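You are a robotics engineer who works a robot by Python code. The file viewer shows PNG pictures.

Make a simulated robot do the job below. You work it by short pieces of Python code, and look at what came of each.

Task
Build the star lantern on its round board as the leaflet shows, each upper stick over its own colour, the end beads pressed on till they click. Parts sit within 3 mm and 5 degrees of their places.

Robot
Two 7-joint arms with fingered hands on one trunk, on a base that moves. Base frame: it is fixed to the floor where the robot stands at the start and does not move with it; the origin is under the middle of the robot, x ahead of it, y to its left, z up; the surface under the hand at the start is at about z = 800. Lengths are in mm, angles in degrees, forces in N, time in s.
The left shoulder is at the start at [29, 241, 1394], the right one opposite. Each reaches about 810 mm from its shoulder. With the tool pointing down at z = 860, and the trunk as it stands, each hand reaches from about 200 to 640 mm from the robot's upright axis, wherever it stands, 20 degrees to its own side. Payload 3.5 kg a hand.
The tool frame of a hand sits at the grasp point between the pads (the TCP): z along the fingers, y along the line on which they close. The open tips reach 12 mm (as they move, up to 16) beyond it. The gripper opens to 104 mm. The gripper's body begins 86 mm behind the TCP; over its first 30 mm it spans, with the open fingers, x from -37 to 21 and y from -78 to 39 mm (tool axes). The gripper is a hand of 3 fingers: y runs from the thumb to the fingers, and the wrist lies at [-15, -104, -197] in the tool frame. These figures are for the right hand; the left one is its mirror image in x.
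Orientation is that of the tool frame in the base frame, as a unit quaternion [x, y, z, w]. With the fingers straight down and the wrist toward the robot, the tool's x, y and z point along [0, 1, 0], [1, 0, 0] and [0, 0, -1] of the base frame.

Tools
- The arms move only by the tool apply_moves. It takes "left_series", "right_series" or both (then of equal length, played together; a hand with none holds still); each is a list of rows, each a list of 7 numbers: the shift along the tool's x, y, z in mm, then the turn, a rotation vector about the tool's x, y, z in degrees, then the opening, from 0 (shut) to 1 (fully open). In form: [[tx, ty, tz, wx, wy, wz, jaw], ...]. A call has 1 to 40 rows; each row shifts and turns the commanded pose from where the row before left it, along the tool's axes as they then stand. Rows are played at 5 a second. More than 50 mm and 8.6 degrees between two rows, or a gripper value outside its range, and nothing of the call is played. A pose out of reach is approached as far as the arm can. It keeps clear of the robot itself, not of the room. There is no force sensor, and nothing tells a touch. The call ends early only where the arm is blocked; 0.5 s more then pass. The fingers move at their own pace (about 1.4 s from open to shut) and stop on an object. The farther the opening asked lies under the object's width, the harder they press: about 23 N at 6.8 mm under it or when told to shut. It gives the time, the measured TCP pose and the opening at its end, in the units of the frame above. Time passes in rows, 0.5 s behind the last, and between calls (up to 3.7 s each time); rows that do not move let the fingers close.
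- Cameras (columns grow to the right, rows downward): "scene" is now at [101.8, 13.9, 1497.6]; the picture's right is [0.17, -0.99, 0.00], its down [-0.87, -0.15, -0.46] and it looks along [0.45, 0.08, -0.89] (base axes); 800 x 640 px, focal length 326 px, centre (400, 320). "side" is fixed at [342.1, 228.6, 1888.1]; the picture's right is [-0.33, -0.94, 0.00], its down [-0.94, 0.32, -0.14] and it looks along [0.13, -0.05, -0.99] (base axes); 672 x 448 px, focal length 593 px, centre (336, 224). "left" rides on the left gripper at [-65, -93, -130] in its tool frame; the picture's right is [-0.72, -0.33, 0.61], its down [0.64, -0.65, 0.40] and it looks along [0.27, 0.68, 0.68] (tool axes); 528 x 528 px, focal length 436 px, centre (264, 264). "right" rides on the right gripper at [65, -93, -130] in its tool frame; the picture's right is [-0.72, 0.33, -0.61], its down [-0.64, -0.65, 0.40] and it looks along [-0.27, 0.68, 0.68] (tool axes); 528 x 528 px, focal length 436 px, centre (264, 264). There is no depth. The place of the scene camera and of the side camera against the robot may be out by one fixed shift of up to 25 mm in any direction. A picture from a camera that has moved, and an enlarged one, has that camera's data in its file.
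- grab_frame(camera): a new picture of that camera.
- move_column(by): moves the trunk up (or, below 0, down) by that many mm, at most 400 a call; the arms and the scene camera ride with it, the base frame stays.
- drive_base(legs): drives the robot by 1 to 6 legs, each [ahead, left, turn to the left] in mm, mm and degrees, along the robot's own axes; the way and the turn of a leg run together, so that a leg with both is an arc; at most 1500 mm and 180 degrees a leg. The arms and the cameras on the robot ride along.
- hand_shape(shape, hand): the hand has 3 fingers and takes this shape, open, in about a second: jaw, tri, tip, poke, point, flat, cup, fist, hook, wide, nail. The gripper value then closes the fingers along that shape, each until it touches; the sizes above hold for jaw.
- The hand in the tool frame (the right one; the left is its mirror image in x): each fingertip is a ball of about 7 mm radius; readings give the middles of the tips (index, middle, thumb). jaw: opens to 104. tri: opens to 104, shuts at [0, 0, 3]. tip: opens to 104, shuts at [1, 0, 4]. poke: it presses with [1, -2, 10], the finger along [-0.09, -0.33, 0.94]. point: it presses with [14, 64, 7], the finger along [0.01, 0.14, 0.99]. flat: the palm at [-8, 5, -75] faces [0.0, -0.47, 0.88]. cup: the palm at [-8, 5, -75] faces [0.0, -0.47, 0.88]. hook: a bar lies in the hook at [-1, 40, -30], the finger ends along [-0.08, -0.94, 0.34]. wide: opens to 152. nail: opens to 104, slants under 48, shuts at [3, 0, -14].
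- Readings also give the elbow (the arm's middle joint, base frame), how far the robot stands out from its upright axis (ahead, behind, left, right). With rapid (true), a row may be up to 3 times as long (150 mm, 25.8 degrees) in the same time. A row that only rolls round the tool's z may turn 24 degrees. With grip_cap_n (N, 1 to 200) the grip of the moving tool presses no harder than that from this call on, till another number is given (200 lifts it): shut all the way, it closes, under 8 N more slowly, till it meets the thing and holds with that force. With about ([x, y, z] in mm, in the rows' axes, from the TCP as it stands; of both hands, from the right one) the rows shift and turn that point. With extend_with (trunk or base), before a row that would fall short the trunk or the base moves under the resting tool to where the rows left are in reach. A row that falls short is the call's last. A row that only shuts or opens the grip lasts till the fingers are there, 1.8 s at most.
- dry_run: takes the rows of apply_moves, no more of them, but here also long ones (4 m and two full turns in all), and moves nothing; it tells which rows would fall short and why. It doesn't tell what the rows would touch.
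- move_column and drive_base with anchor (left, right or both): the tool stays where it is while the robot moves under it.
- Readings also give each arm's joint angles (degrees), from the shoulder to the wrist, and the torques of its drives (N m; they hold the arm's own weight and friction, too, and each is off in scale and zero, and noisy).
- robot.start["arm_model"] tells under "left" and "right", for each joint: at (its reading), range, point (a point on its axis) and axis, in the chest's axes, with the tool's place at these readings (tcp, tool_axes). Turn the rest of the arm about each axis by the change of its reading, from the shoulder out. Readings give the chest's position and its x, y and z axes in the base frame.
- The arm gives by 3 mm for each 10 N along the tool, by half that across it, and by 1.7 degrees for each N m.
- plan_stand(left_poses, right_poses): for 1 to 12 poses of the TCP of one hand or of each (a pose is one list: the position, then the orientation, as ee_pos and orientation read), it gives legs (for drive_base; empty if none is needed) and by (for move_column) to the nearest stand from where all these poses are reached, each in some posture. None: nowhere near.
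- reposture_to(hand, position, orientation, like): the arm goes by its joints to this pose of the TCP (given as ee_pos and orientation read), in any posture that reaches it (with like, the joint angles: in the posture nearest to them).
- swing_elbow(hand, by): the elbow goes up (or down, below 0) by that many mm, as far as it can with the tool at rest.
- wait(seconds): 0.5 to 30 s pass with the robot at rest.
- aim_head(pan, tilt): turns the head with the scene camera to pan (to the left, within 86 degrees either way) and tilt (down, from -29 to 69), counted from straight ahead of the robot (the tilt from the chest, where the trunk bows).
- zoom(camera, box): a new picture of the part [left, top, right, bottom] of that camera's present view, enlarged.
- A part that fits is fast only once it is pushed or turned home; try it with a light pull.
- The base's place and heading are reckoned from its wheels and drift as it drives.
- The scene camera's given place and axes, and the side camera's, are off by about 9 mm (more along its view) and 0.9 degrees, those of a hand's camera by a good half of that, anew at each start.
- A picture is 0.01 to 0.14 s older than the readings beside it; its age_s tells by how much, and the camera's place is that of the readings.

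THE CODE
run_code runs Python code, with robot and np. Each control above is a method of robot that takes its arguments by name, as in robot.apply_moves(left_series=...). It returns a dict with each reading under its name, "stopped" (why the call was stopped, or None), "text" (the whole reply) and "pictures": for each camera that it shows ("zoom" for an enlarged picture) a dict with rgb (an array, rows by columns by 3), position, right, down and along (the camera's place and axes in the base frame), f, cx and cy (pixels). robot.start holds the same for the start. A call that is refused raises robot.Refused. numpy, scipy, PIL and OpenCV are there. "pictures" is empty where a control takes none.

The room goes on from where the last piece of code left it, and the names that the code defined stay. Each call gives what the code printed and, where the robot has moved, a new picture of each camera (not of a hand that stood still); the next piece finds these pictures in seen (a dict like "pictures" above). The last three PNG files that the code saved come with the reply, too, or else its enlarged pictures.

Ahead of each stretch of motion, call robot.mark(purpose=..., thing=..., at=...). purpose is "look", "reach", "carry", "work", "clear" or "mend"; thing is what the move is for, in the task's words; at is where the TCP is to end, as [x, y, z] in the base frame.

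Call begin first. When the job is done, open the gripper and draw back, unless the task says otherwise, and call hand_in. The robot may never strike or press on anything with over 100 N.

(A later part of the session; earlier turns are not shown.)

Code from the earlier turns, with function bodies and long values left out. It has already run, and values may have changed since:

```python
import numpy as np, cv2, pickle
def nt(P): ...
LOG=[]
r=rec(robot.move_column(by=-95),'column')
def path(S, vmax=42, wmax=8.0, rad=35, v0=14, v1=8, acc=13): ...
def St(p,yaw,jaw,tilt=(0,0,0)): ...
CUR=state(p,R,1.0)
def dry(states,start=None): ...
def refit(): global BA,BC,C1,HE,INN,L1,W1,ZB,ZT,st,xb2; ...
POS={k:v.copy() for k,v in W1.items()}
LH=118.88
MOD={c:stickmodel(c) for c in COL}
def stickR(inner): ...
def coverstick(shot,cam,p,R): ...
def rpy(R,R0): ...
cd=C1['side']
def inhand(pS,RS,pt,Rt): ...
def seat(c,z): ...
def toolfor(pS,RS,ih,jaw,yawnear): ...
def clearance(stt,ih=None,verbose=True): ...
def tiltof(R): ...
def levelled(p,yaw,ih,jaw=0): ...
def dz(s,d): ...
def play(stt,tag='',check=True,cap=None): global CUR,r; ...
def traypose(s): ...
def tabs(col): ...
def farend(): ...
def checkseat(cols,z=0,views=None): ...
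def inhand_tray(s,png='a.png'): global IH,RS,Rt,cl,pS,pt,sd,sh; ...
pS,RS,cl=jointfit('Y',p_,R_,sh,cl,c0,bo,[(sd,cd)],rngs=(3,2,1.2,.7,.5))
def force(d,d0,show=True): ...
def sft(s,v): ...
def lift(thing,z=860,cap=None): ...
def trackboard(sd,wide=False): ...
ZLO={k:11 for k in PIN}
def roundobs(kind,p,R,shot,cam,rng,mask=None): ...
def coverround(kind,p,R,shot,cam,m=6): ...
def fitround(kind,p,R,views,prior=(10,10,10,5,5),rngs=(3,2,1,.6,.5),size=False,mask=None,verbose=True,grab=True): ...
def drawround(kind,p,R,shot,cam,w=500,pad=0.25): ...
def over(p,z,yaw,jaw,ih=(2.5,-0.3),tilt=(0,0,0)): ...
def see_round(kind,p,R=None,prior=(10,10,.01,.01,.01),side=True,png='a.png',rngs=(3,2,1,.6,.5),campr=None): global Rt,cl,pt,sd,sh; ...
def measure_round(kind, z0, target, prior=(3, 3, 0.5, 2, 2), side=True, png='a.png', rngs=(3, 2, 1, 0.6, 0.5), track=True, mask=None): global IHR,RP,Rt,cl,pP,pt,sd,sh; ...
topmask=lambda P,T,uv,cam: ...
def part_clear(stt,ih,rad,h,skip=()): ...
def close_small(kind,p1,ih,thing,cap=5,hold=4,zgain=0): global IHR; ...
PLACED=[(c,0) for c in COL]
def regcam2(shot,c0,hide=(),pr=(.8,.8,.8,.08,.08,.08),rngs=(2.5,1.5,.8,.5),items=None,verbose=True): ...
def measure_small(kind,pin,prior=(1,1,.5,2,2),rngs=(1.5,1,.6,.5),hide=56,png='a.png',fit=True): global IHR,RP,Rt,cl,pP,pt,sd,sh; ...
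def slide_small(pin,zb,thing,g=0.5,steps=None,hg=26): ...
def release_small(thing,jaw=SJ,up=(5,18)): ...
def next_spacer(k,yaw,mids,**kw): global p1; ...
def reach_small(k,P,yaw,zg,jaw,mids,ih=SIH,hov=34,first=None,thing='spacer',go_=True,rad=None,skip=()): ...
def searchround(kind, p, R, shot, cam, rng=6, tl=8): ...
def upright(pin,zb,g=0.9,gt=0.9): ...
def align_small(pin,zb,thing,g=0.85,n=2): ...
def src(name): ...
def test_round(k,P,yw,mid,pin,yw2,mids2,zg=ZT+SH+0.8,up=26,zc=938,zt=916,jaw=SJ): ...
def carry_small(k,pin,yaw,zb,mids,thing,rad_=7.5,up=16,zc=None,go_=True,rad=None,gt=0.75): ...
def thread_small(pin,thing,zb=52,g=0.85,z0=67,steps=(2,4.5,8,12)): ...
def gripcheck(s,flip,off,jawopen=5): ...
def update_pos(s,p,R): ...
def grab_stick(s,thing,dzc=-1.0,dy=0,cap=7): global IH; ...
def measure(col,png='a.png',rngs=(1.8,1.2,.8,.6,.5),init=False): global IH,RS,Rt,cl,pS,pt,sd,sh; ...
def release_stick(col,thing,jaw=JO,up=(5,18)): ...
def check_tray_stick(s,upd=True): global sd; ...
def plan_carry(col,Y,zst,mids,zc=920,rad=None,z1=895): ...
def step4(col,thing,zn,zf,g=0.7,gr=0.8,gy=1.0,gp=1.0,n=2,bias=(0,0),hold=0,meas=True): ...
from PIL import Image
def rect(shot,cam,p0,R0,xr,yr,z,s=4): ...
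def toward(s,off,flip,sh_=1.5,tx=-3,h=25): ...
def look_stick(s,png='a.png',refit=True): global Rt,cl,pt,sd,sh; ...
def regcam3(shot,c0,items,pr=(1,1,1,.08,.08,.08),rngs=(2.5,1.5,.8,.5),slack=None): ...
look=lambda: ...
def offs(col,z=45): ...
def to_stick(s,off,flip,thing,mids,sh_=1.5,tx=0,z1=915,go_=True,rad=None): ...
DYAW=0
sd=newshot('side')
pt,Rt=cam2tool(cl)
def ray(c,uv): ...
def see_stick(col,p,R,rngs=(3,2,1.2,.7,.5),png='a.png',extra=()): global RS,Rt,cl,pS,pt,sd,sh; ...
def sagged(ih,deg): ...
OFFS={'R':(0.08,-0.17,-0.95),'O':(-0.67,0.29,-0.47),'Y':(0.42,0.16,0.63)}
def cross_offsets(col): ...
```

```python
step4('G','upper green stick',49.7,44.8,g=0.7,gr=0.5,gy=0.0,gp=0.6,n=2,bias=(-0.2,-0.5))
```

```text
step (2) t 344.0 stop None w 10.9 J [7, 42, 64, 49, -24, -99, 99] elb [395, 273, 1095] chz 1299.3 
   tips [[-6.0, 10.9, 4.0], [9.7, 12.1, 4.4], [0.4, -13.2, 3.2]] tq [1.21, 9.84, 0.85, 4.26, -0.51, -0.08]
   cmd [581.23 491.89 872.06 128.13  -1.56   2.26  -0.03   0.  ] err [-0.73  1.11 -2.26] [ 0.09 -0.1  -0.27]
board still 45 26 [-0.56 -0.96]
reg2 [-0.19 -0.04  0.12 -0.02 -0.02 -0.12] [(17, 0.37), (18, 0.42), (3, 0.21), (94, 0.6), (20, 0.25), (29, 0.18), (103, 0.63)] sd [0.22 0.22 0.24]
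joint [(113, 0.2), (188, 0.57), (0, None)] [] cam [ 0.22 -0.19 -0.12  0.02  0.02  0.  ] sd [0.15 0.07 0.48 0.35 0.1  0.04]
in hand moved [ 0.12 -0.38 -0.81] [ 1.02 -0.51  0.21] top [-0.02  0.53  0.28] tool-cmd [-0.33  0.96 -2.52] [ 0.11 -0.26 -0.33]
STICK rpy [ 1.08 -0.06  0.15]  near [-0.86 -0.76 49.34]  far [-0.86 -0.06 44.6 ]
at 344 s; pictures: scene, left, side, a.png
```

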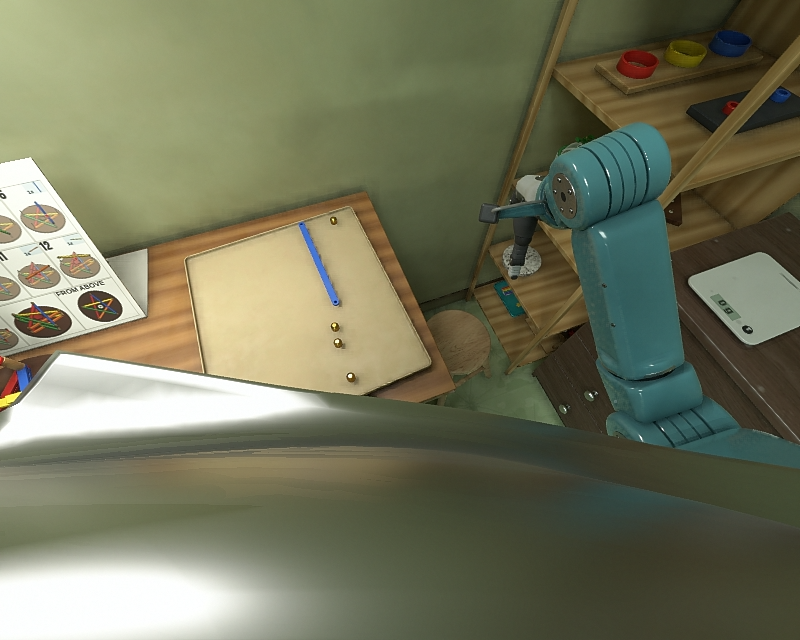

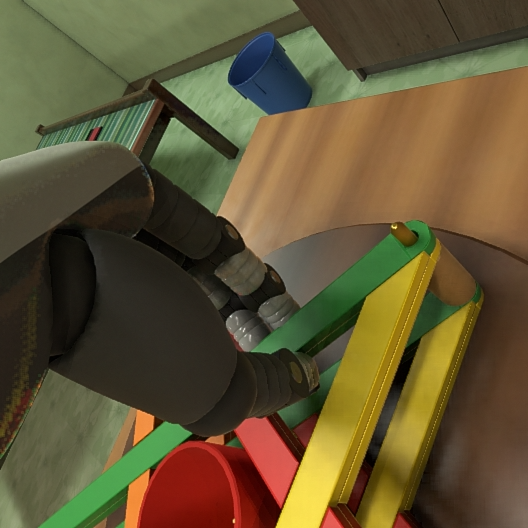

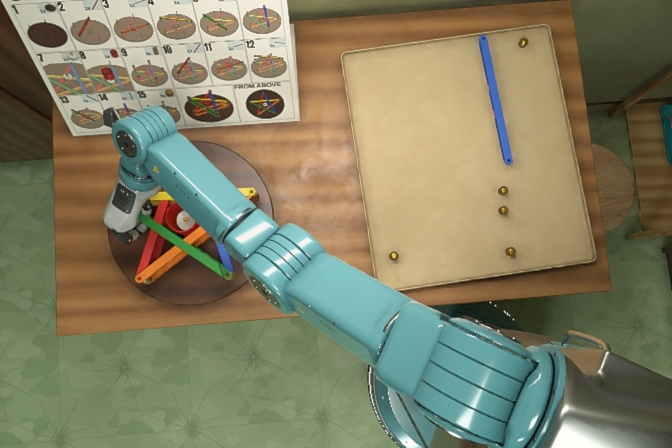

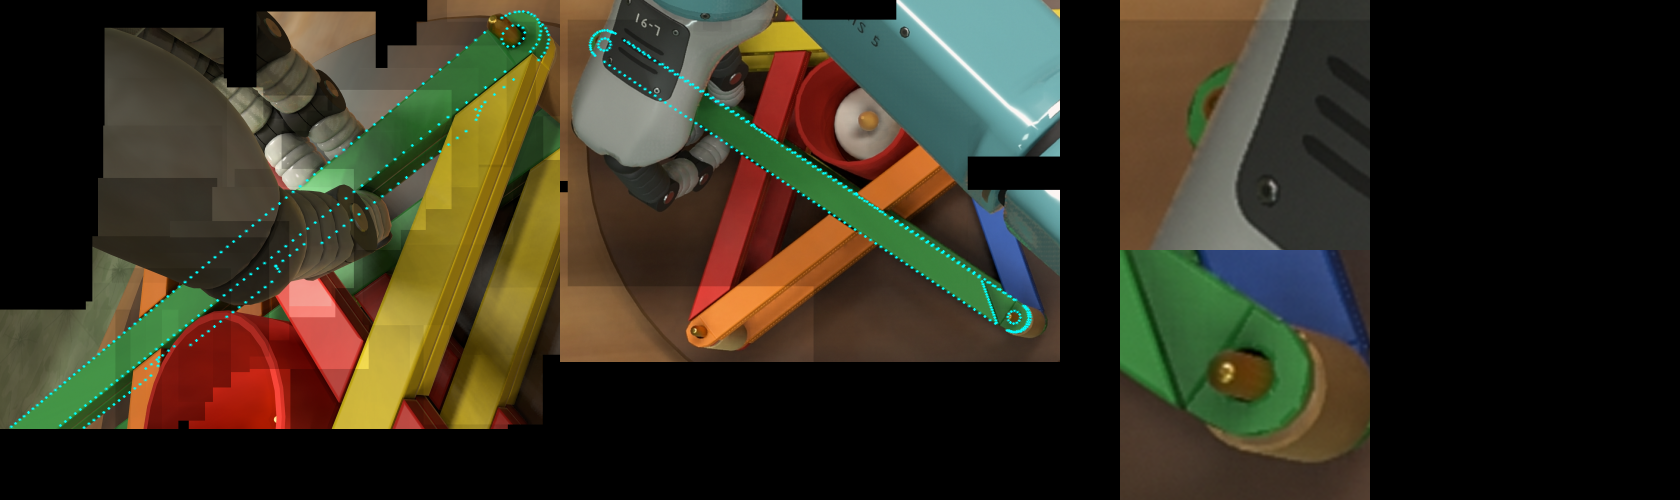

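```python
print([l['tag'] for l in LOG[-3:]], LOG[-1]['time'], CUR, PLACED, ZLO, DYAW)
for fl,off in ((0,-60),(0,-62),(0,-64),(1,-60),(1,-62),(1,62),(0,62)): gripcheck('B2',fl,off,jawopen=4)
print(POS['B2f'],POS['B2n'],tabs('B'))
```

```text
['step (4)', 'step (3)', 'step (2)'] 344.0 [581.23 491.89 872.06 128.13  -1.56   2.26  -0.03   0.  ] [('R', 0), ('O', 0), ('Y', 0), ('G', 0), ('B', 0), ('R', 45), ('O', 45), ('Y', 45)] {'T': 52, 'L': 52, 'BL': 56, 'BR': 46, 'R': 56} 0
B2 0 -60 pick yaw -100 place yaw 91 stick centre in tool x 60 {'idx': (66, 'R', 4.1), 'mid': (49, 'Y', 1.0), 'th': (60, 'Y', 21.3)} margins 62 39
B2 0 -62 pick yaw -100 place yaw 91 stick centre in tool x 62 {'idx': (68, 'R', 3.0), 'mid': (51, 'Y', 2.9), 'th': (62, 'Y', 23.2)} margins 63 39
B2 0 -64 pick yaw -100 place yaw 91 stick centre in tool x 64 {'idx': (70, 'R', 1.8), 'mid': (53, 'Y', 4.8), 'th': (64, 'Y', 25.1)} margins 63 39
B2 1 -60 pick yaw 80 place yaw -89 stick centre in tool x -60 {'idx': (54, 'Y', 15.6), 'mid': (71, 'R', 27.1), 'th': (60, 'R', 7.7)} margins 13 -20
B2 1 -62 pick yaw 80 place yaw -89 stick centre in tool x -62 {'idx': (56, 'Y', 17.5), 'mid': (73, 'R', 25.9), 'th': (62, 'R', 6.5)} margins 13 -22
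B2 1 62 pick yaw 80 place yaw -89 stick centre in tool x 62 {'idx': (-68, 'G', 28.9), 'mid': (-51, 'O', 12.8), 'th': (-62, 'G', 6.5)} margins -74 22
B2 0 62 pick yaw -100 place yaw 91 stick centre in tool x -62 {'idx': (-56, 'O', 7.6), 'mid': (-73, 'G', 0.0), 'th': (-62, 'O', 23.2)} margins -15 29
[ 700.69 -197.51  813.95] [ 466.82 -154.69  813.95] {-1: array([-118.88,    0.  ,    5.  ]), 1: array([118.88,   0.  ,   5.  ])}
at 344 s; pictures: none, as the robot has not moved
```

```python
release_stick('G','upper green stick',jaw=0.19,up=(6,21)); ZLO['L']=56; ZLO['BR']=52
DYAW=-0.5
for mids in ([(590,300,915,60),(580,50,905,-30)],[(600,300,915,60),(600,30,905,-35)]):
    stt=to_stick('B2',-62,0,'upper blue stick',mids,sh_=0.3,go_=False)
    if len(stt)<=40 and 'every row' in dry(stt): to_stick('B2',-62,0,'upper blue stick',mids,sh_=0.3); break
else: raise RuntimeError('no path')
look_stick('B2')
for c,z in PLACED[5:]: coverstick(sd,cd,*seat(c,ZB+z))
trackboard(sd); checkseat('ROYG',45)
```

```text
let go (3) t 345.9 stop None w 18.9 J [6, 42, 65, 54, -24, -103, 97] elb [392, 275, 1093] chz 1299.3 
   tips [[-5.9, 17.1, 4.6], [11.1, 17.1, 4.0], [0.2, -17.9, 2.9]] tq [1.01, 9.93, 0.72, 3.95, -0.65, -0.04]
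   cmd [581.23 491.89 893.06 128.13  -1.56   2.26  -0.03   0.19] err [ 0.97 -0.19 -2.26] [ 0.12 -0.21 -0.27]
{'shade': 25} 33 every row is in reach [ 522.71 -165.23  828.95 -100.87    0.      0.      0.      0.2 ]
{'shade': 25} 33 every row is in reach [ 522.71 -165.23  828.95 -100.87    0.      0.      0.      0.2 ]
toB2 (33) t 352.8 stop None w 19.4 J [22, 34, -26, 82, 64, -59, -47] elb [407, 167, 1063] chz 1299.5 
   tips [[-5.9, 17.1, 4.6], [10.2, 17.8, 4.1], [0.2, -17.9, 2.9]] tq [7.0, 3.39, 4.09, 4.07, 0.38, 0.68]
   cmd [ 522.71 -165.23  828.95 -100.87    0.      0.      0.      0.2 ] err [ 0.79  1.53 -0.95] [ 0.24  0.09 -0.32]
B2 moved [-0.26  0.09  0.  ] [0.   0.01 0.01] 171
cam [ 0.78 -0.27  1.07 -0.02  0.04 -0.06] 158 0.18 tool-cmd [ 0.41  0.7  -3.1 ] TCP in stick [61.73 -0.46 21.9 ] yaw -0.09229379078101374
board still 49 28 [-0.92 -1.04]
R 212 [array([-0.01, -0.1 ,  0.01]), array([-0.01, -1.03,  0.02])]
O 215 [array([-0.75,  0.21,  0.03]), array([-0.75,  0.1 ,  0.  ])]
Y 207 [array([ 0.23, -0.57,  0.  ]), array([ 0.23, -0.18, -0.01])]
G 269 [array([-0.66, -0.61, -0.02]), array([-0.66, -0.3 ,  0.01])]
at 353 s; pictures: scene, left, side, a.png
```

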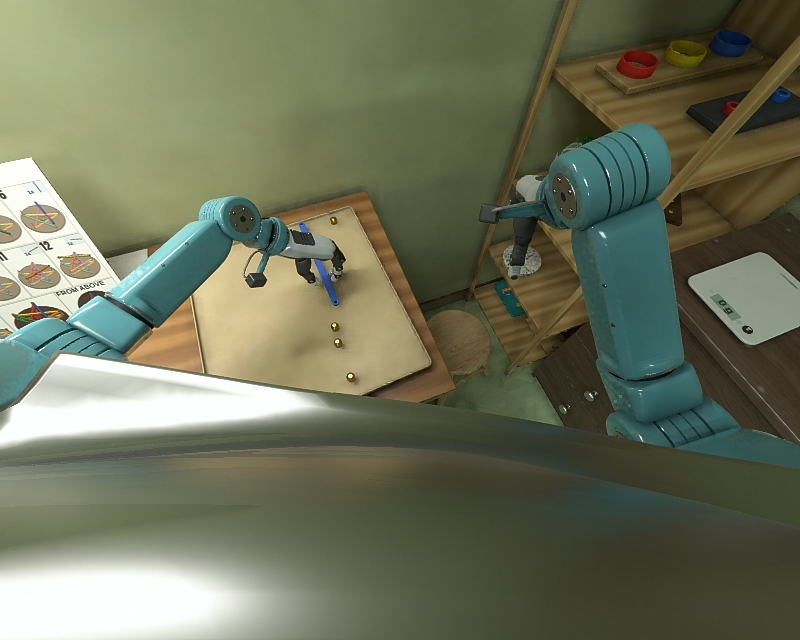

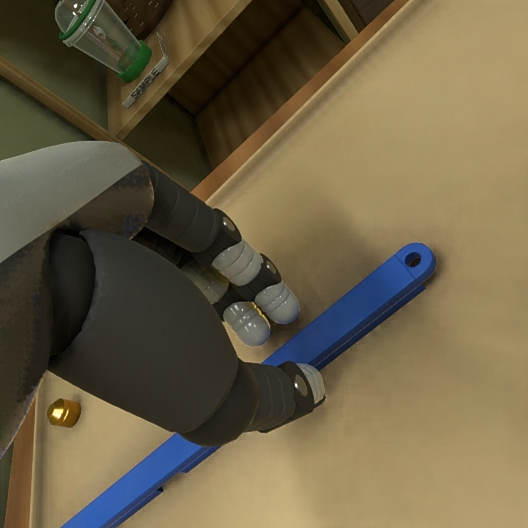

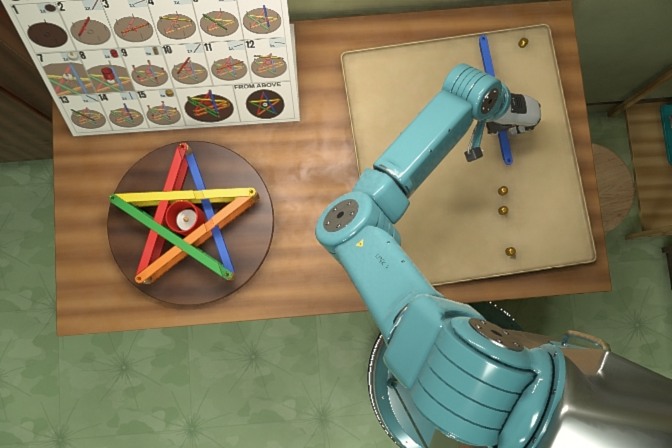

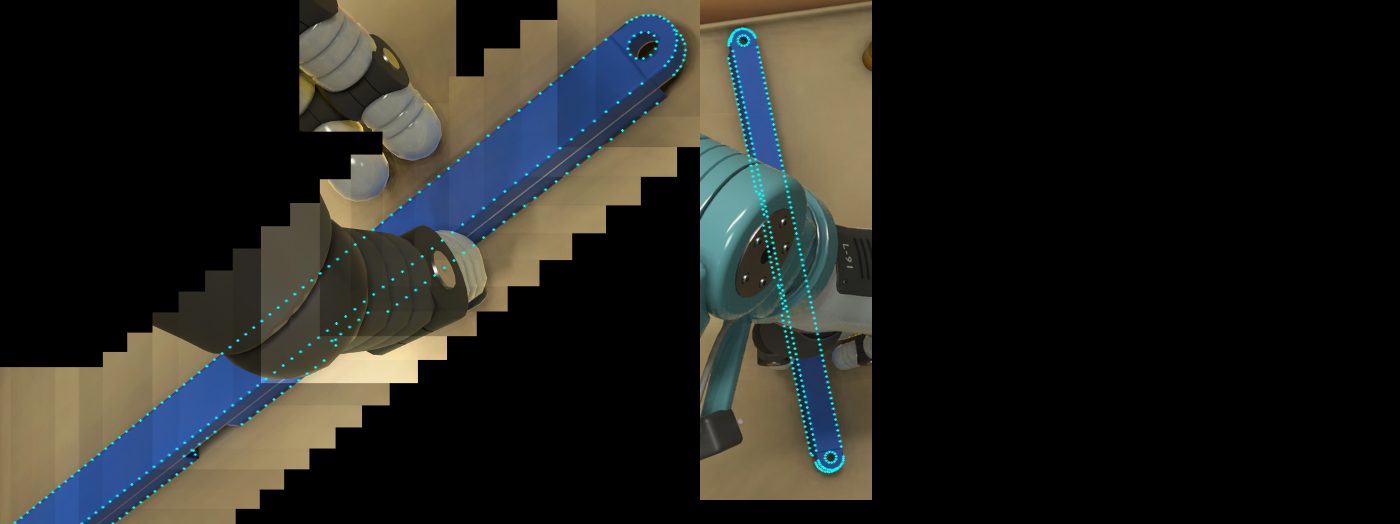

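```python
OFFS={'R':(0,-0.1,-1.03),'O':(-0.75,0.21,0.1),'Y':(0.23,-0.57,-0.18),'G':(-0.66,-0.61,-0.3)}
want=toward('B2',-62,0,0.3,0,11.8); tg=St(want[:3]-(pt-CUR[:3]),CUR[3],CUR[7],CUR[4:7]+want[4:7]-tiltof(Rt)); h=CUR[2]-tg[2]
robot.mark(purpose="reach",thing='upper blue stick',at=list(tg[:3])); play([dz(tg,h*.65),dz(tg,h*.28),dz(tg,h*.07),tg],'down',check=False); force(LOG[-1],LOG[-2])
look_stick('B2')
```

```text
down (4) t 353.9 stop None w 19.4 J [23, 33, -26, 80, 65, -58, -49] elb [407, 166, 1058] chz 1299.5 
   tips [[-5.9, 17.1, 4.6], [10.2, 17.8, 4.1], [0.2, -17.9, 2.9]] tq [7.28, 3.37, 3.99, 3.64, 0.53, 0.65]
   cmd [ 522.31 -165.93  818.86 -100.87   -0.15   -0.03   -0.      0.2 ] err [ 1.59  1.33 -0.66] [ 0.15  0.03 -0.21]
force on hand [0.06 0.15 0.22] sd [0.42 0.75 1.01] res [ 0.34  0.07 -0.04 -0.41  0.14 -0.03 -0.07]
B2 moved [-0.26  0.1   0.  ] [0.   0.01 0.01] 177
cam [ 0.34  0.18  0.52 -0.01  0.02  0.05] 162 0.22 tool-cmd [ 2.34  0.93 -1.81] TCP in stick [60.14 -0.28 13.09] yaw -0.32804897938007116
at 354 s; pictures: scene, left, side, a.png
```

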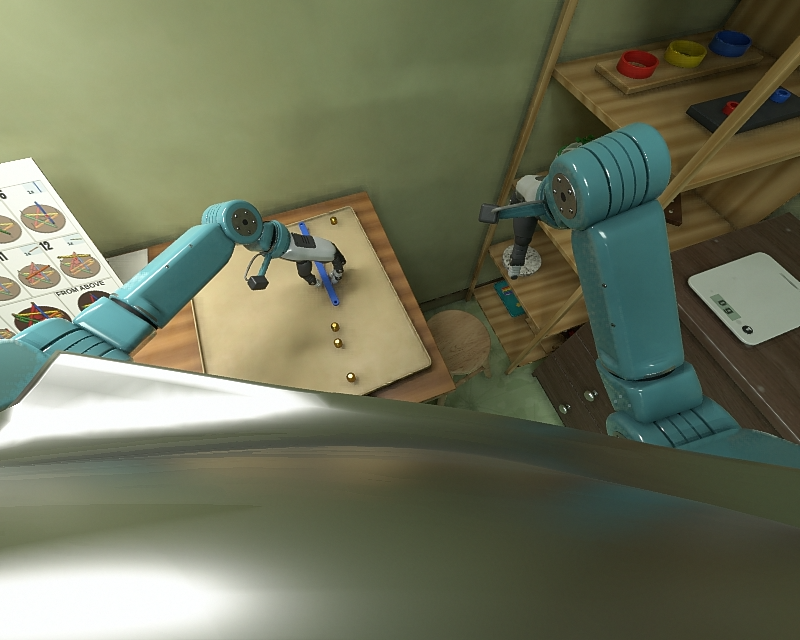

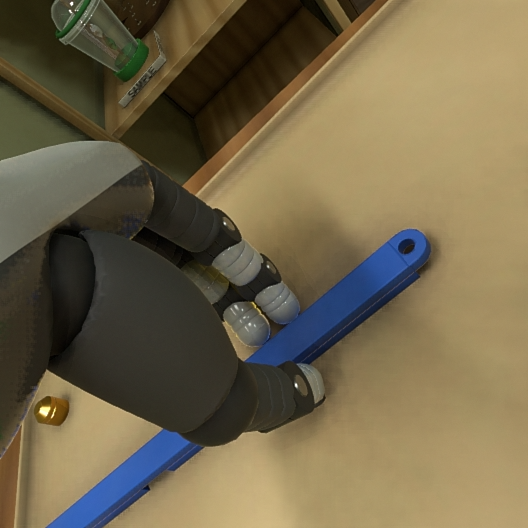

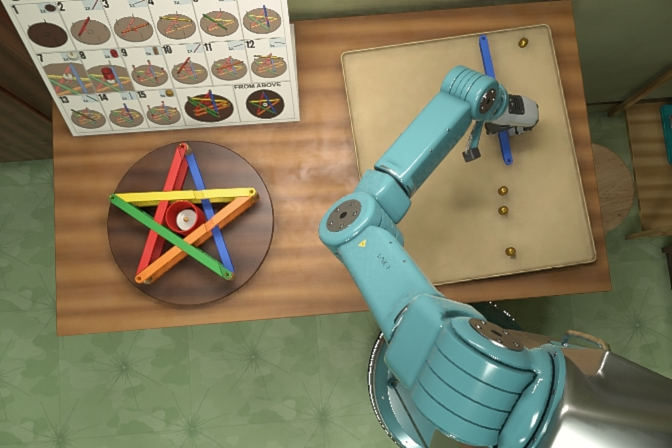

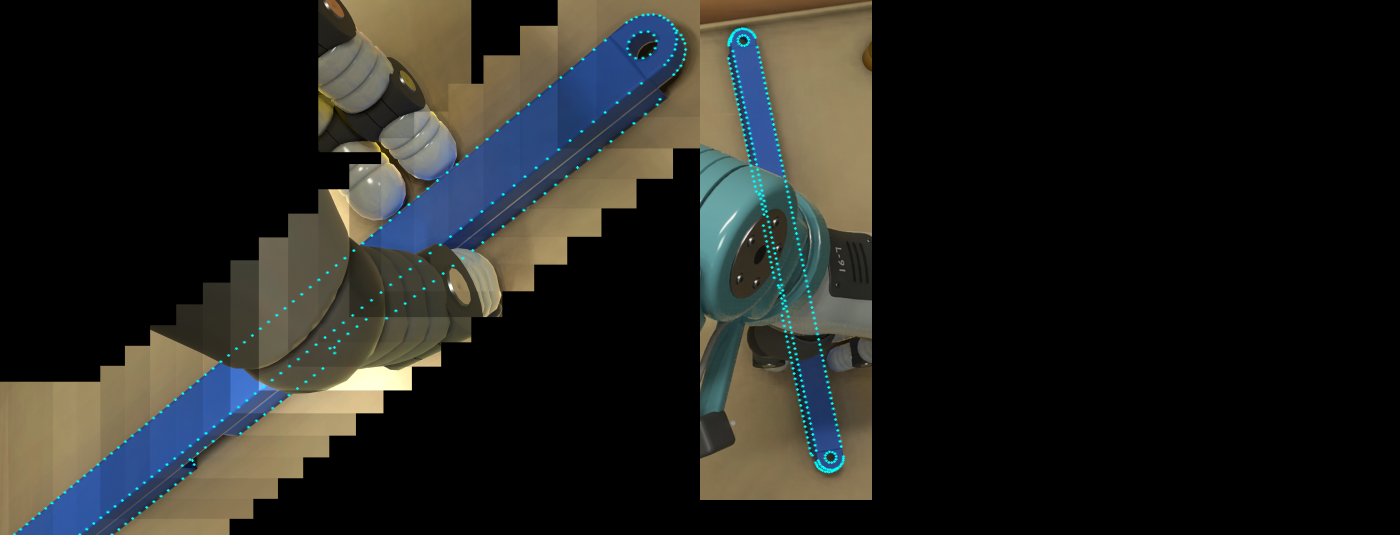

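```python
p0,R0=traypose('B2'); c=sft(CUR,R0@[1.3,0.3,0]+[0,0,-1.5]); m=c.copy(); m[7]=0.16; c[7]=0
robot.mark(purpose="reach",thing='upper blue stick',at=list(c[:3])); play([m]+[c]*3,'close',check=False,cap=8); force(LOG[-1],LOG[-2])
look_stick('B2'); p0,R0=traypose('B2'); IH=inhand(p0,R0,pt,Rt); print([(R0.T@(pt+Rt@np.array(t)-p0)).round(1) for t in r['left_fingertips']])
z_=robot.zoom(camera='left',box=[215,265,345,395]); Image.fromarray(z_['pictures']['zoom']['rgb']).resize((800,800)).save('b.png')
```

```text
close (4) t 355.3 stop None w 13.9 J [22, 33, -27, 80, 65, -58, -49] elb [405, 165, 1060] chz 1299.5 
   tips [[-6.6, 12.0, 3.9], [11.3, 11.5, 2.8], [-0.8, -12.7, 2.9]] tq [6.42, 3.57, 3.69, 3.15, 0.22, 0.29]
   cmd [ 520.98 -165.99  817.36 -100.87   -0.15   -0.03   -0.      0.  ] err [ 1.12  0.29 -1.56] [ 0.04  0.04 -0.21]
force on hand [ 0.03 -1.4   1.21] sd [0.42 0.76 1.01] res [ 0.14 -0.38  0.04  0.19 -0.08 -0.06 -0.01]
B2 moved [ 0.01 -0.89  0.  ] [-0.    0.    1.31] 171
B2f [0.61 3.56 0.01]
B2n [-0.31 -1.8  -0.01]
cam [-0.36  0.19  0.06 -0.01 -0.   -0.01] 149 0.14 tool-cmd [ 2.27 -0.03 -1.6 ] TCP in stick [61.35  0.46 11.8 ] yaw -1.6206400857582821
[array([68.3, 12.3,  7.9]), array([50.4, 12.3,  9. ]), array([ 61.8, -12.2,   8.9])]
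at 355 s; pictures: scene, left, side, a.png, b.png
```

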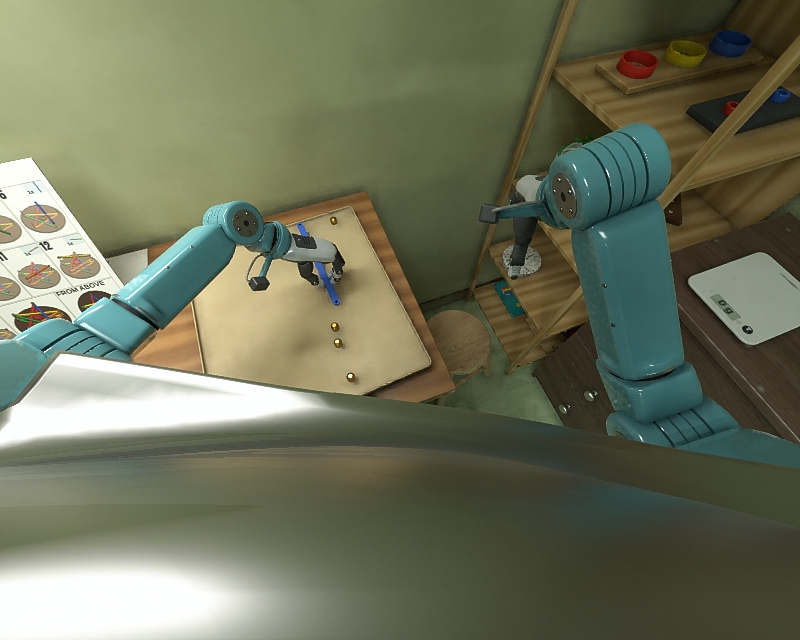

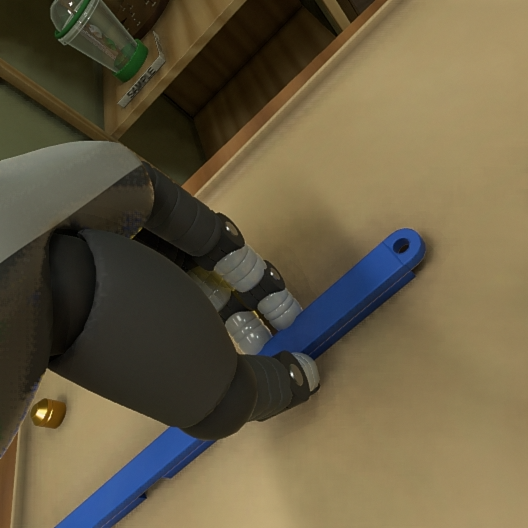

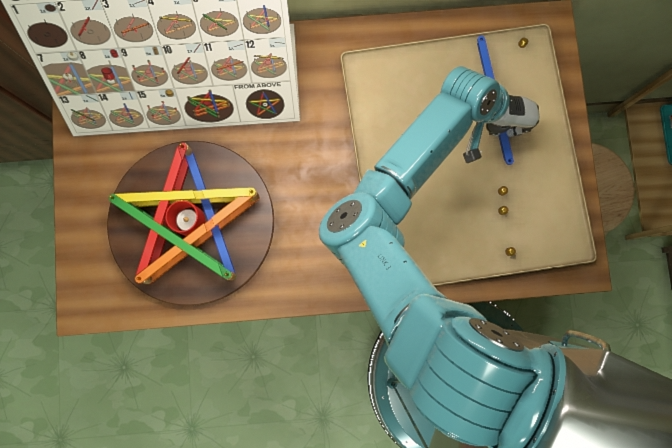

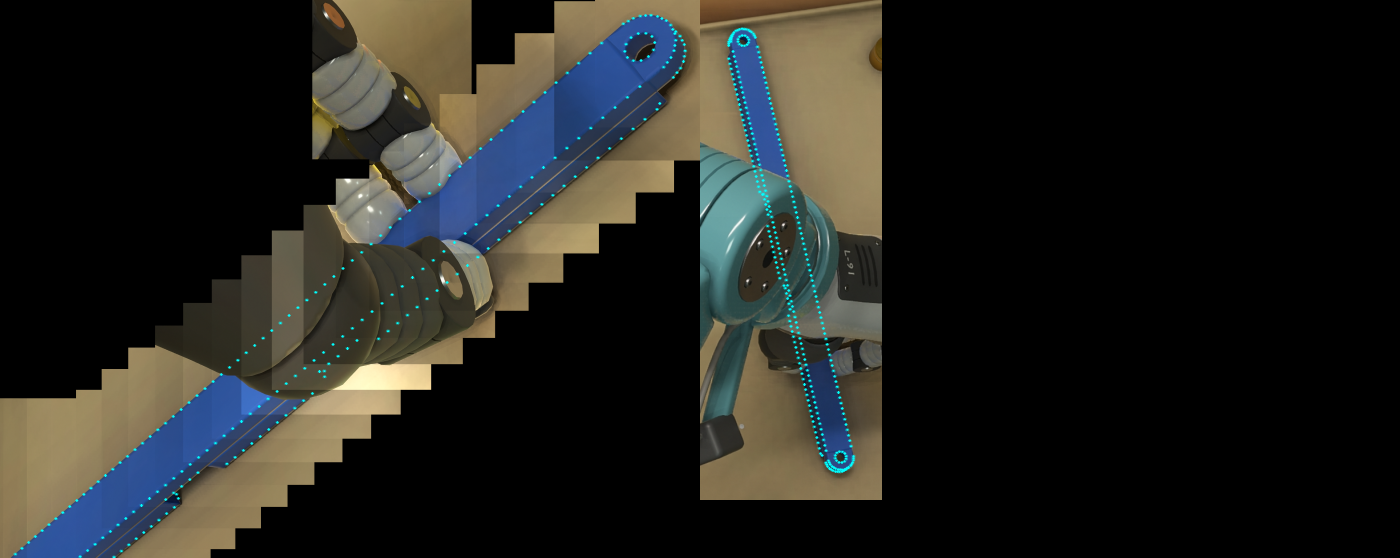

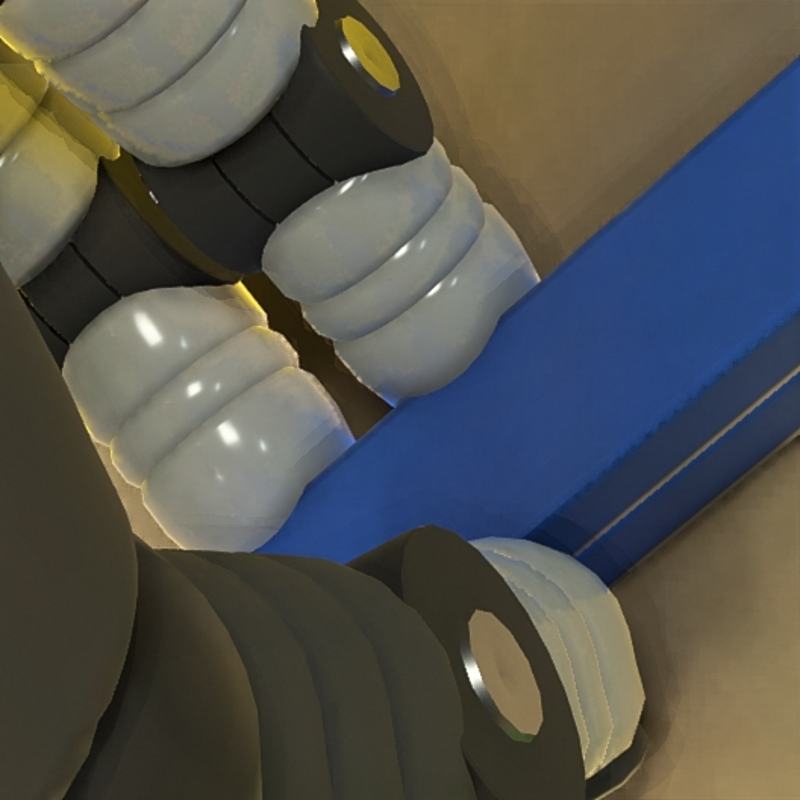

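```python
lift('upper blue stick',850)
for e in 'fn': POS.pop('B2'+e,None)
DYAW=0; IH=sagged(IH,2.0)
inhand_tray('B2'); print(IH[0],rpy(RS,stickR(0)))
z_=robot.zoom(camera='left',box=[215,265,345,395]); Image.fromarray(z_['pictures']['zoom']['rgb']).resize((800,800)).save('b.png')
tg=toolfor(*seat('B',ZB+71),IH,0,91); print(nt(CUR[:3]),nt(tg[:3]),tg, tabs('B'), farend())
```

```text
lift (4) t 356.6 stop None w 13.5 J [23, 35, -26, 86, 64, -62, -44] elb [412, 173, 1070] chz 1299.5 
   tips [[-4.8, 11.8, 4.4], [11.3, 11.5, 2.8], [-0.8, -12.7, 2.9]] tq [7.83, 3.24, 4.19, 3.63, 0.56, 0.63]
   cmd [ 520.98 -165.99  850.   -100.87   -0.15   -0.03   -0.      0.  ] err [ 1.72  0.09 -0.7 ] [ 0.15  0.03 -0.21]
init [ 0.   -1.25  0.    0.7 ] 114
joint [(138, 0.11), (152, 0.33), (0, None), (4, 0.33), (4, 0.56), (4, 0.56)] [(0, 1), (1, -1), (1, 1)] cam [ 0.18 -0.09  0.01  0.01  0.03  0.01] sd [0.2  0.22 0.59 0.4  0.12 0.05]
in hand moved [-0.06 -1.41  0.11] [ 0.37 -0.23  1.21] top at grip [-0.1  -0.64  1.66]
[61.   -3.64 14.08] [ -1.83  -1.83 -97.87]
[546.04 -28.52 850.  ] [500.47 534.02 897.52] [619.49 389.72 897.52  87.91   0.26   2.25   0.01   0.  ] {-1: array([-118.88,    0.  ,    5.  ]), 1: array([118.88,   0.  ,   5.  ])} -1
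at 357 s; pictures: scene, left, side, a.png, b.png
```

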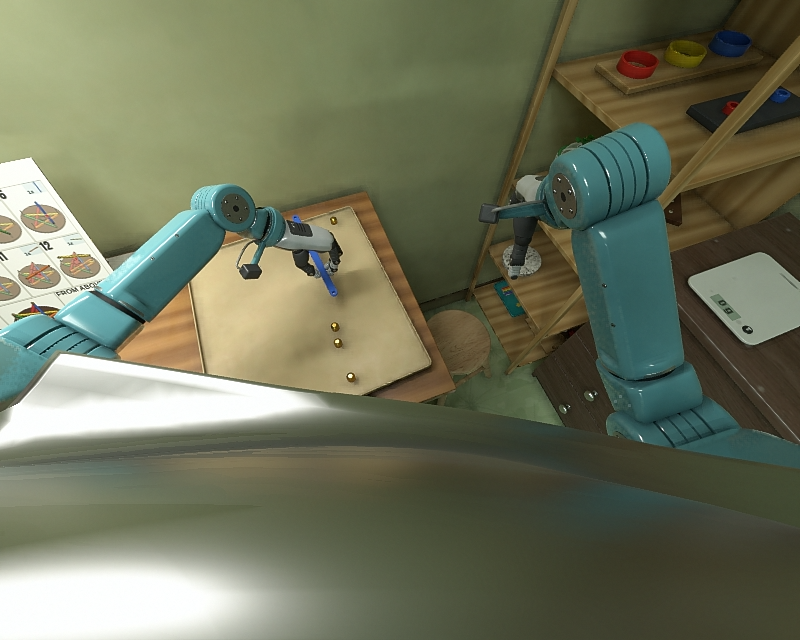

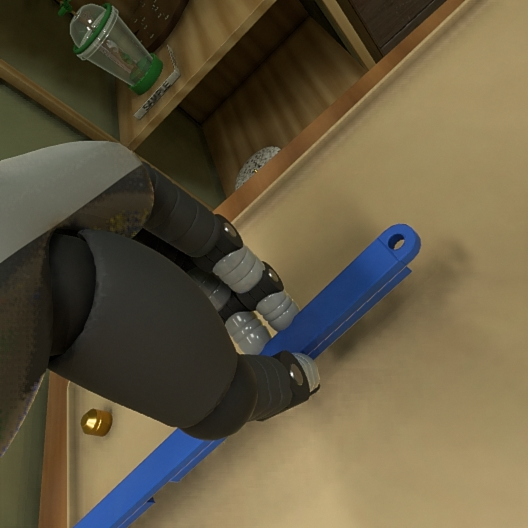

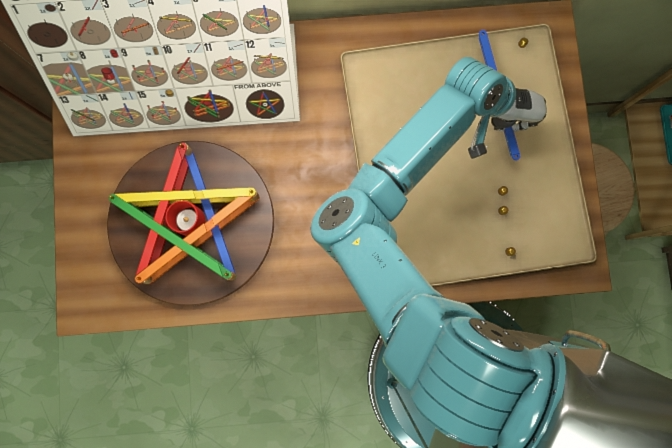

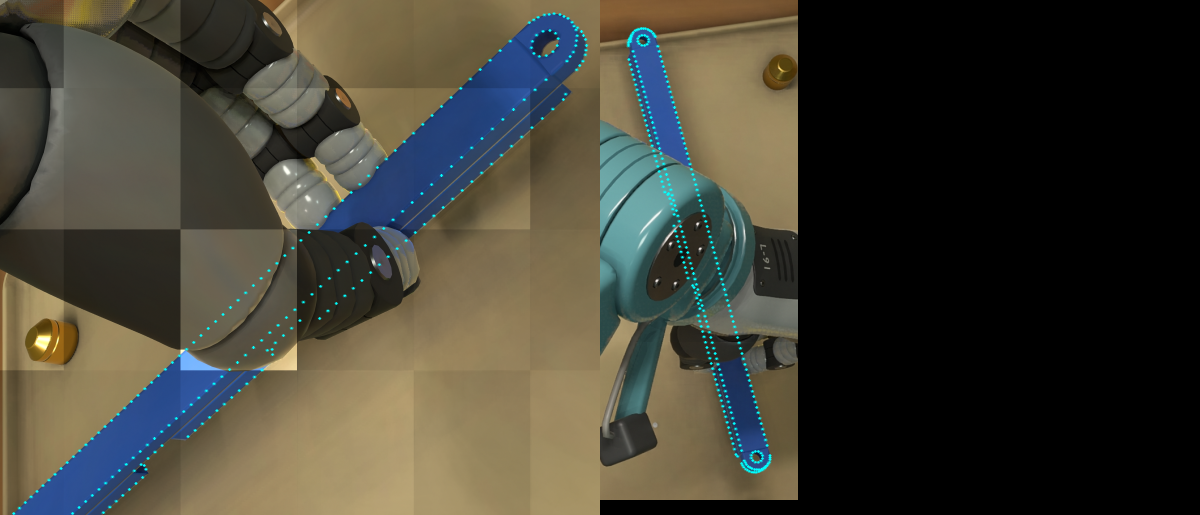

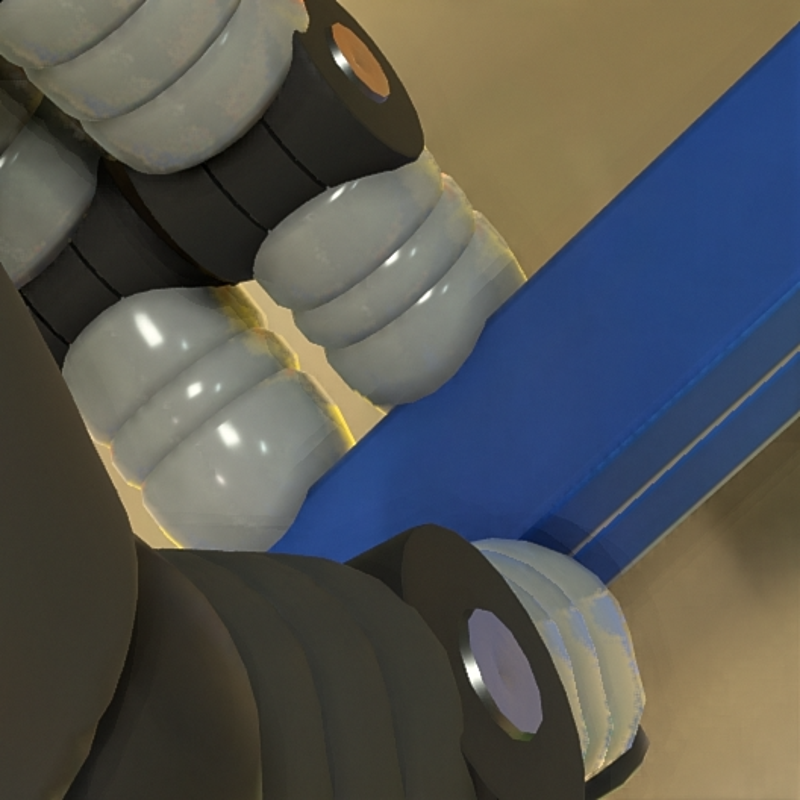

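```python
S=[CUR,levelled([545,-70,866],-30,IH),levelled([595,100,890],62,IH)]
stt=path(S,rad=[80],v0=20,v1=22,acc=14); b=clearance(stt,IH); tx=dry(stt); print(len(stt),tx)
tg=toolfor(*seat('B',ZB+70),IH,0,91); up=tg.copy(); up[2]=920
s2=path([stt[-1],levelled([610,250,920],80,IH),up,tg],rad=[80,20]); print(len(s2),dry(list(stt)+list(s2)))
assert 'every row' in tx and min(b.values())>4
robot.mark(purpose="carry",thing='upper blue stick',at=list(stt[-1][:3])); play(stt,'turnB2'); inhand_tray('B2')
z_=robot.zoom(camera='left',box=[215,265,345,395]); Image.fromarray(z_['pictures']['zoom']['rgb']).resize((800,800)).save('b.png')
```

```text
clear {}
22 every row is in reach

10 every row is in reach

turnB2 (22) t 361.3 stop None w 12.5 J [9, 9, 18, 105, -32, -110, 75] elb [302, 135, 1007] chz 1299.5 
   tips [[-6.2, 10.9, 3.3], [10.7, 11.6, 4.3], [-0.8, -12.7, 2.9]] tq [5.42, 3.61, 0.32, 4.16, -0.68, 0.17]
   cmd [595.   100.   890.    62.     0.26   2.25   0.     0.  ] err [-2.4 -0.1 -0.9] [-0.14  0.08 -0.24]
init [-1.5   2.75  0.    0.7 ] 125
joint [(108, 0.14), (235, 0.72), (0, None), (4, 0.59), (4, 0.75)] [(0, 1), (1, -1)] cam [-0.93  0.56  0.01 -0.01 -0.04  0.01] sd [0.12 0.05 0.6  0.32 0.13 0.03]
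in hand moved [0.02 2.43 1.59] [-1.96 -1.31 -2.6 ] top at grip [-0.12 -0.66  1.81]
at 361 s; pictures: scene, left, side, a.png, b.png
```

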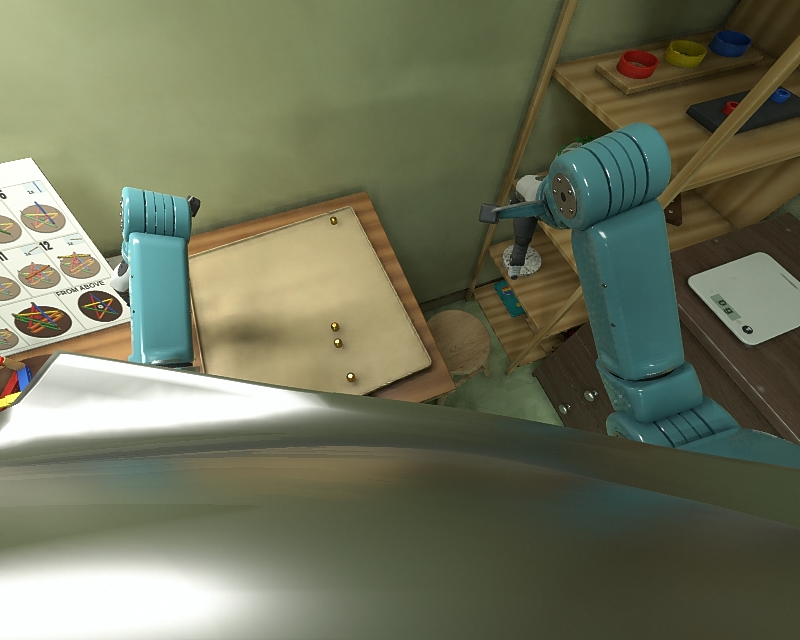

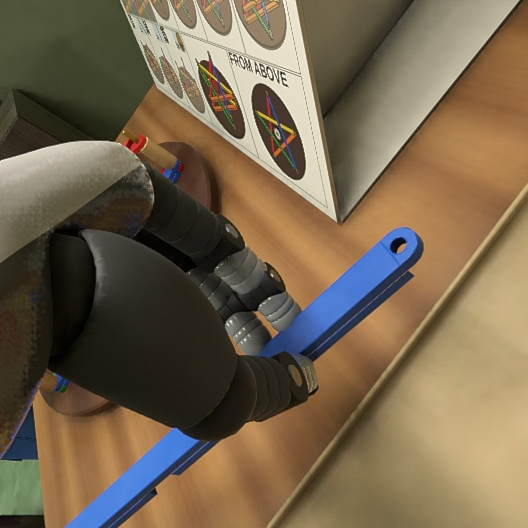

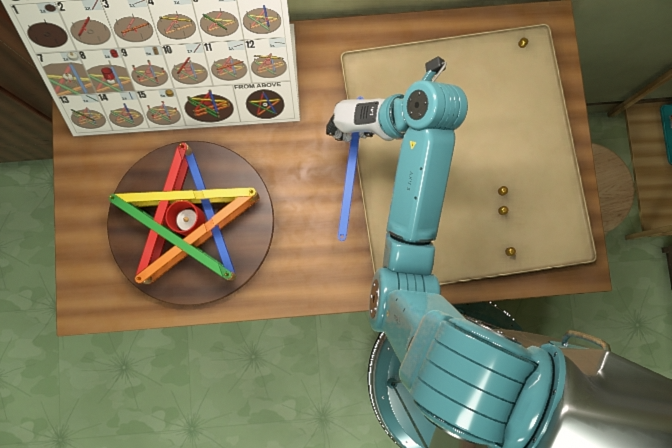

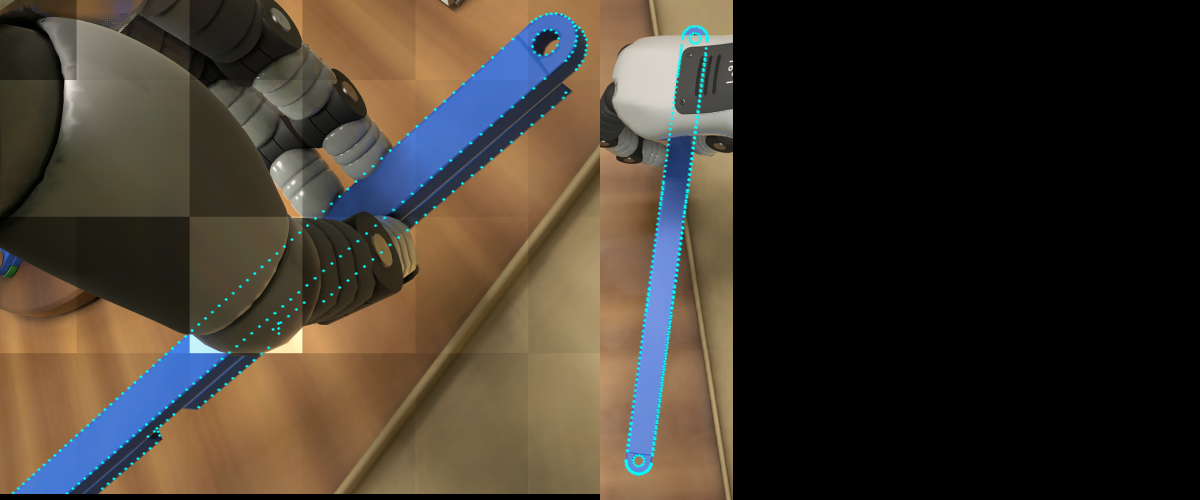

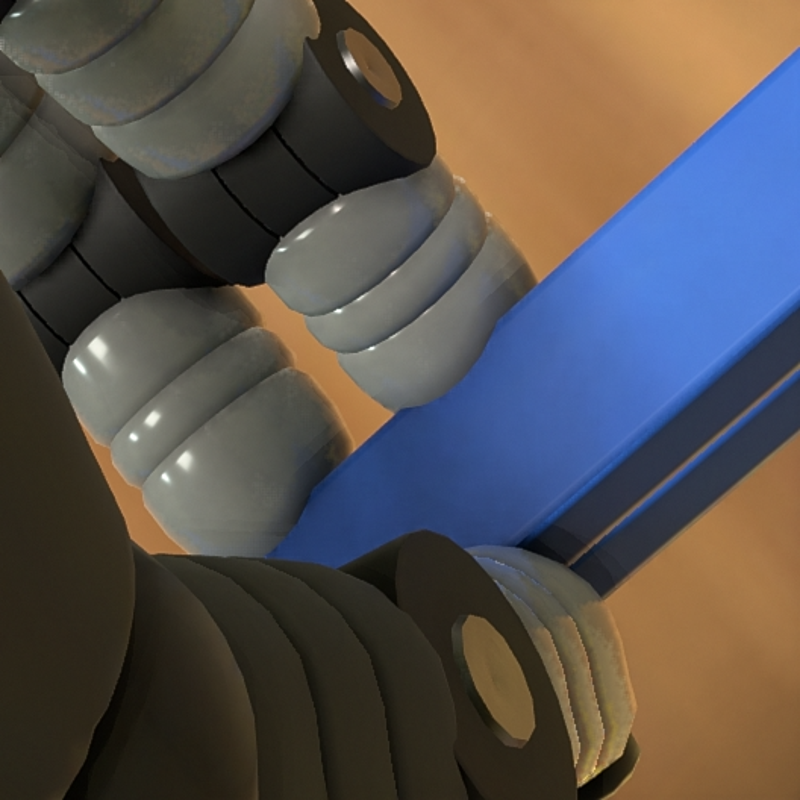

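```python
tg=toolfor(*seat('B',ZB+69),IH,0,91); up=tg.copy(); up[2]=921
stt=path([CUR,levelled([610,230,921],80,IH),up,tg],rad=[60,20],v0=16); b=clearance(stt,IH); tx=dry(stt); print(len(stt),tx,tg)
assert 'every row' in tx and min(v for k,v in b.items() if k not in ('T','BR'))>4
robot.mark(purpose="carry",thing='upper blue stick',at=list(tg[:3])); play(stt,'carryB2'); measure('B'); cross_offsets('B')
```

```text
clear {'T': 1, 'BR': 1, 'R': 26, 'shade': 9}
10 every row is in reach
 [619.76 389.68 895.69  90.49  -1.67   3.61  -0.05   0.  ]
carryB2 (10) t 363.8 stop None w 12.5 J [13, 21, 63, 84, -36, -95, 62] elb [356, 189, 1034] chz 1299.3 
   tips [[-6.2, 10.9, 3.3], [10.7, 11.6, 4.3], [-0.8, -12.7, 2.9]] tq [2.66, 7.73, -0.29, 4.47, -0.57, 0.6]
   cmd [619.76 389.68 895.69  90.49  -1.67   3.61  -0.05   0.  ] err [-3.16 -0.28 -1.79] [ 0.4  -0.29 -0.25]
board still 37 19 [-0.95 -0.91]
reg2 [-0.49 -0.51  0.68  0.06  0.06  0.05] [(24, 0.24), (57, 0.33), (29, 0.27), (108, 0.21), (35, 0.51), (61, 0.36), (47, 0.62), (116, 0.37), (64, 0.14)] sd [0.25 0.19 0.19]
joint [(128, 0.26), (173, 0.41), (0, None), (4, 0.54), (4, 0.67)] [(0, 1), (1, -1)] cam [-0.27 -0.29  0.23  0.03 -0.03 -0.01] sd [0.1  0.11 0.53 0.46 0.12 0.04]
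in hand moved [-0.44  0.29  1.1 ] [ 1.88 -0.72  0.19] top [-0.17 -0.48  2.16] tool-cmd [-2.56  0.57 -2.19] [ 0.4  -0.32 -0.23]
STICK rpy [ 1.5  -1.04  0.44]  near [-2.22  1.34 72.51]  far [-2.17 -0.43 68.17]
R at x 119 offset [0.06 0.08] normal [-0.59 -0.81] along normal -0.10
O at x -28 offset [-0.1   0.76] normal [0.95 0.31] along normal 0.14
Y at x 28 offset [0.47 0.09] normal [-0.95  0.31] along normal -0.42
G at x -119 offset [0.36 0.63] normal [ 0.59 -0.81] along normal -0.30
at 364 s; pictures: scene, left, side, a.png
```

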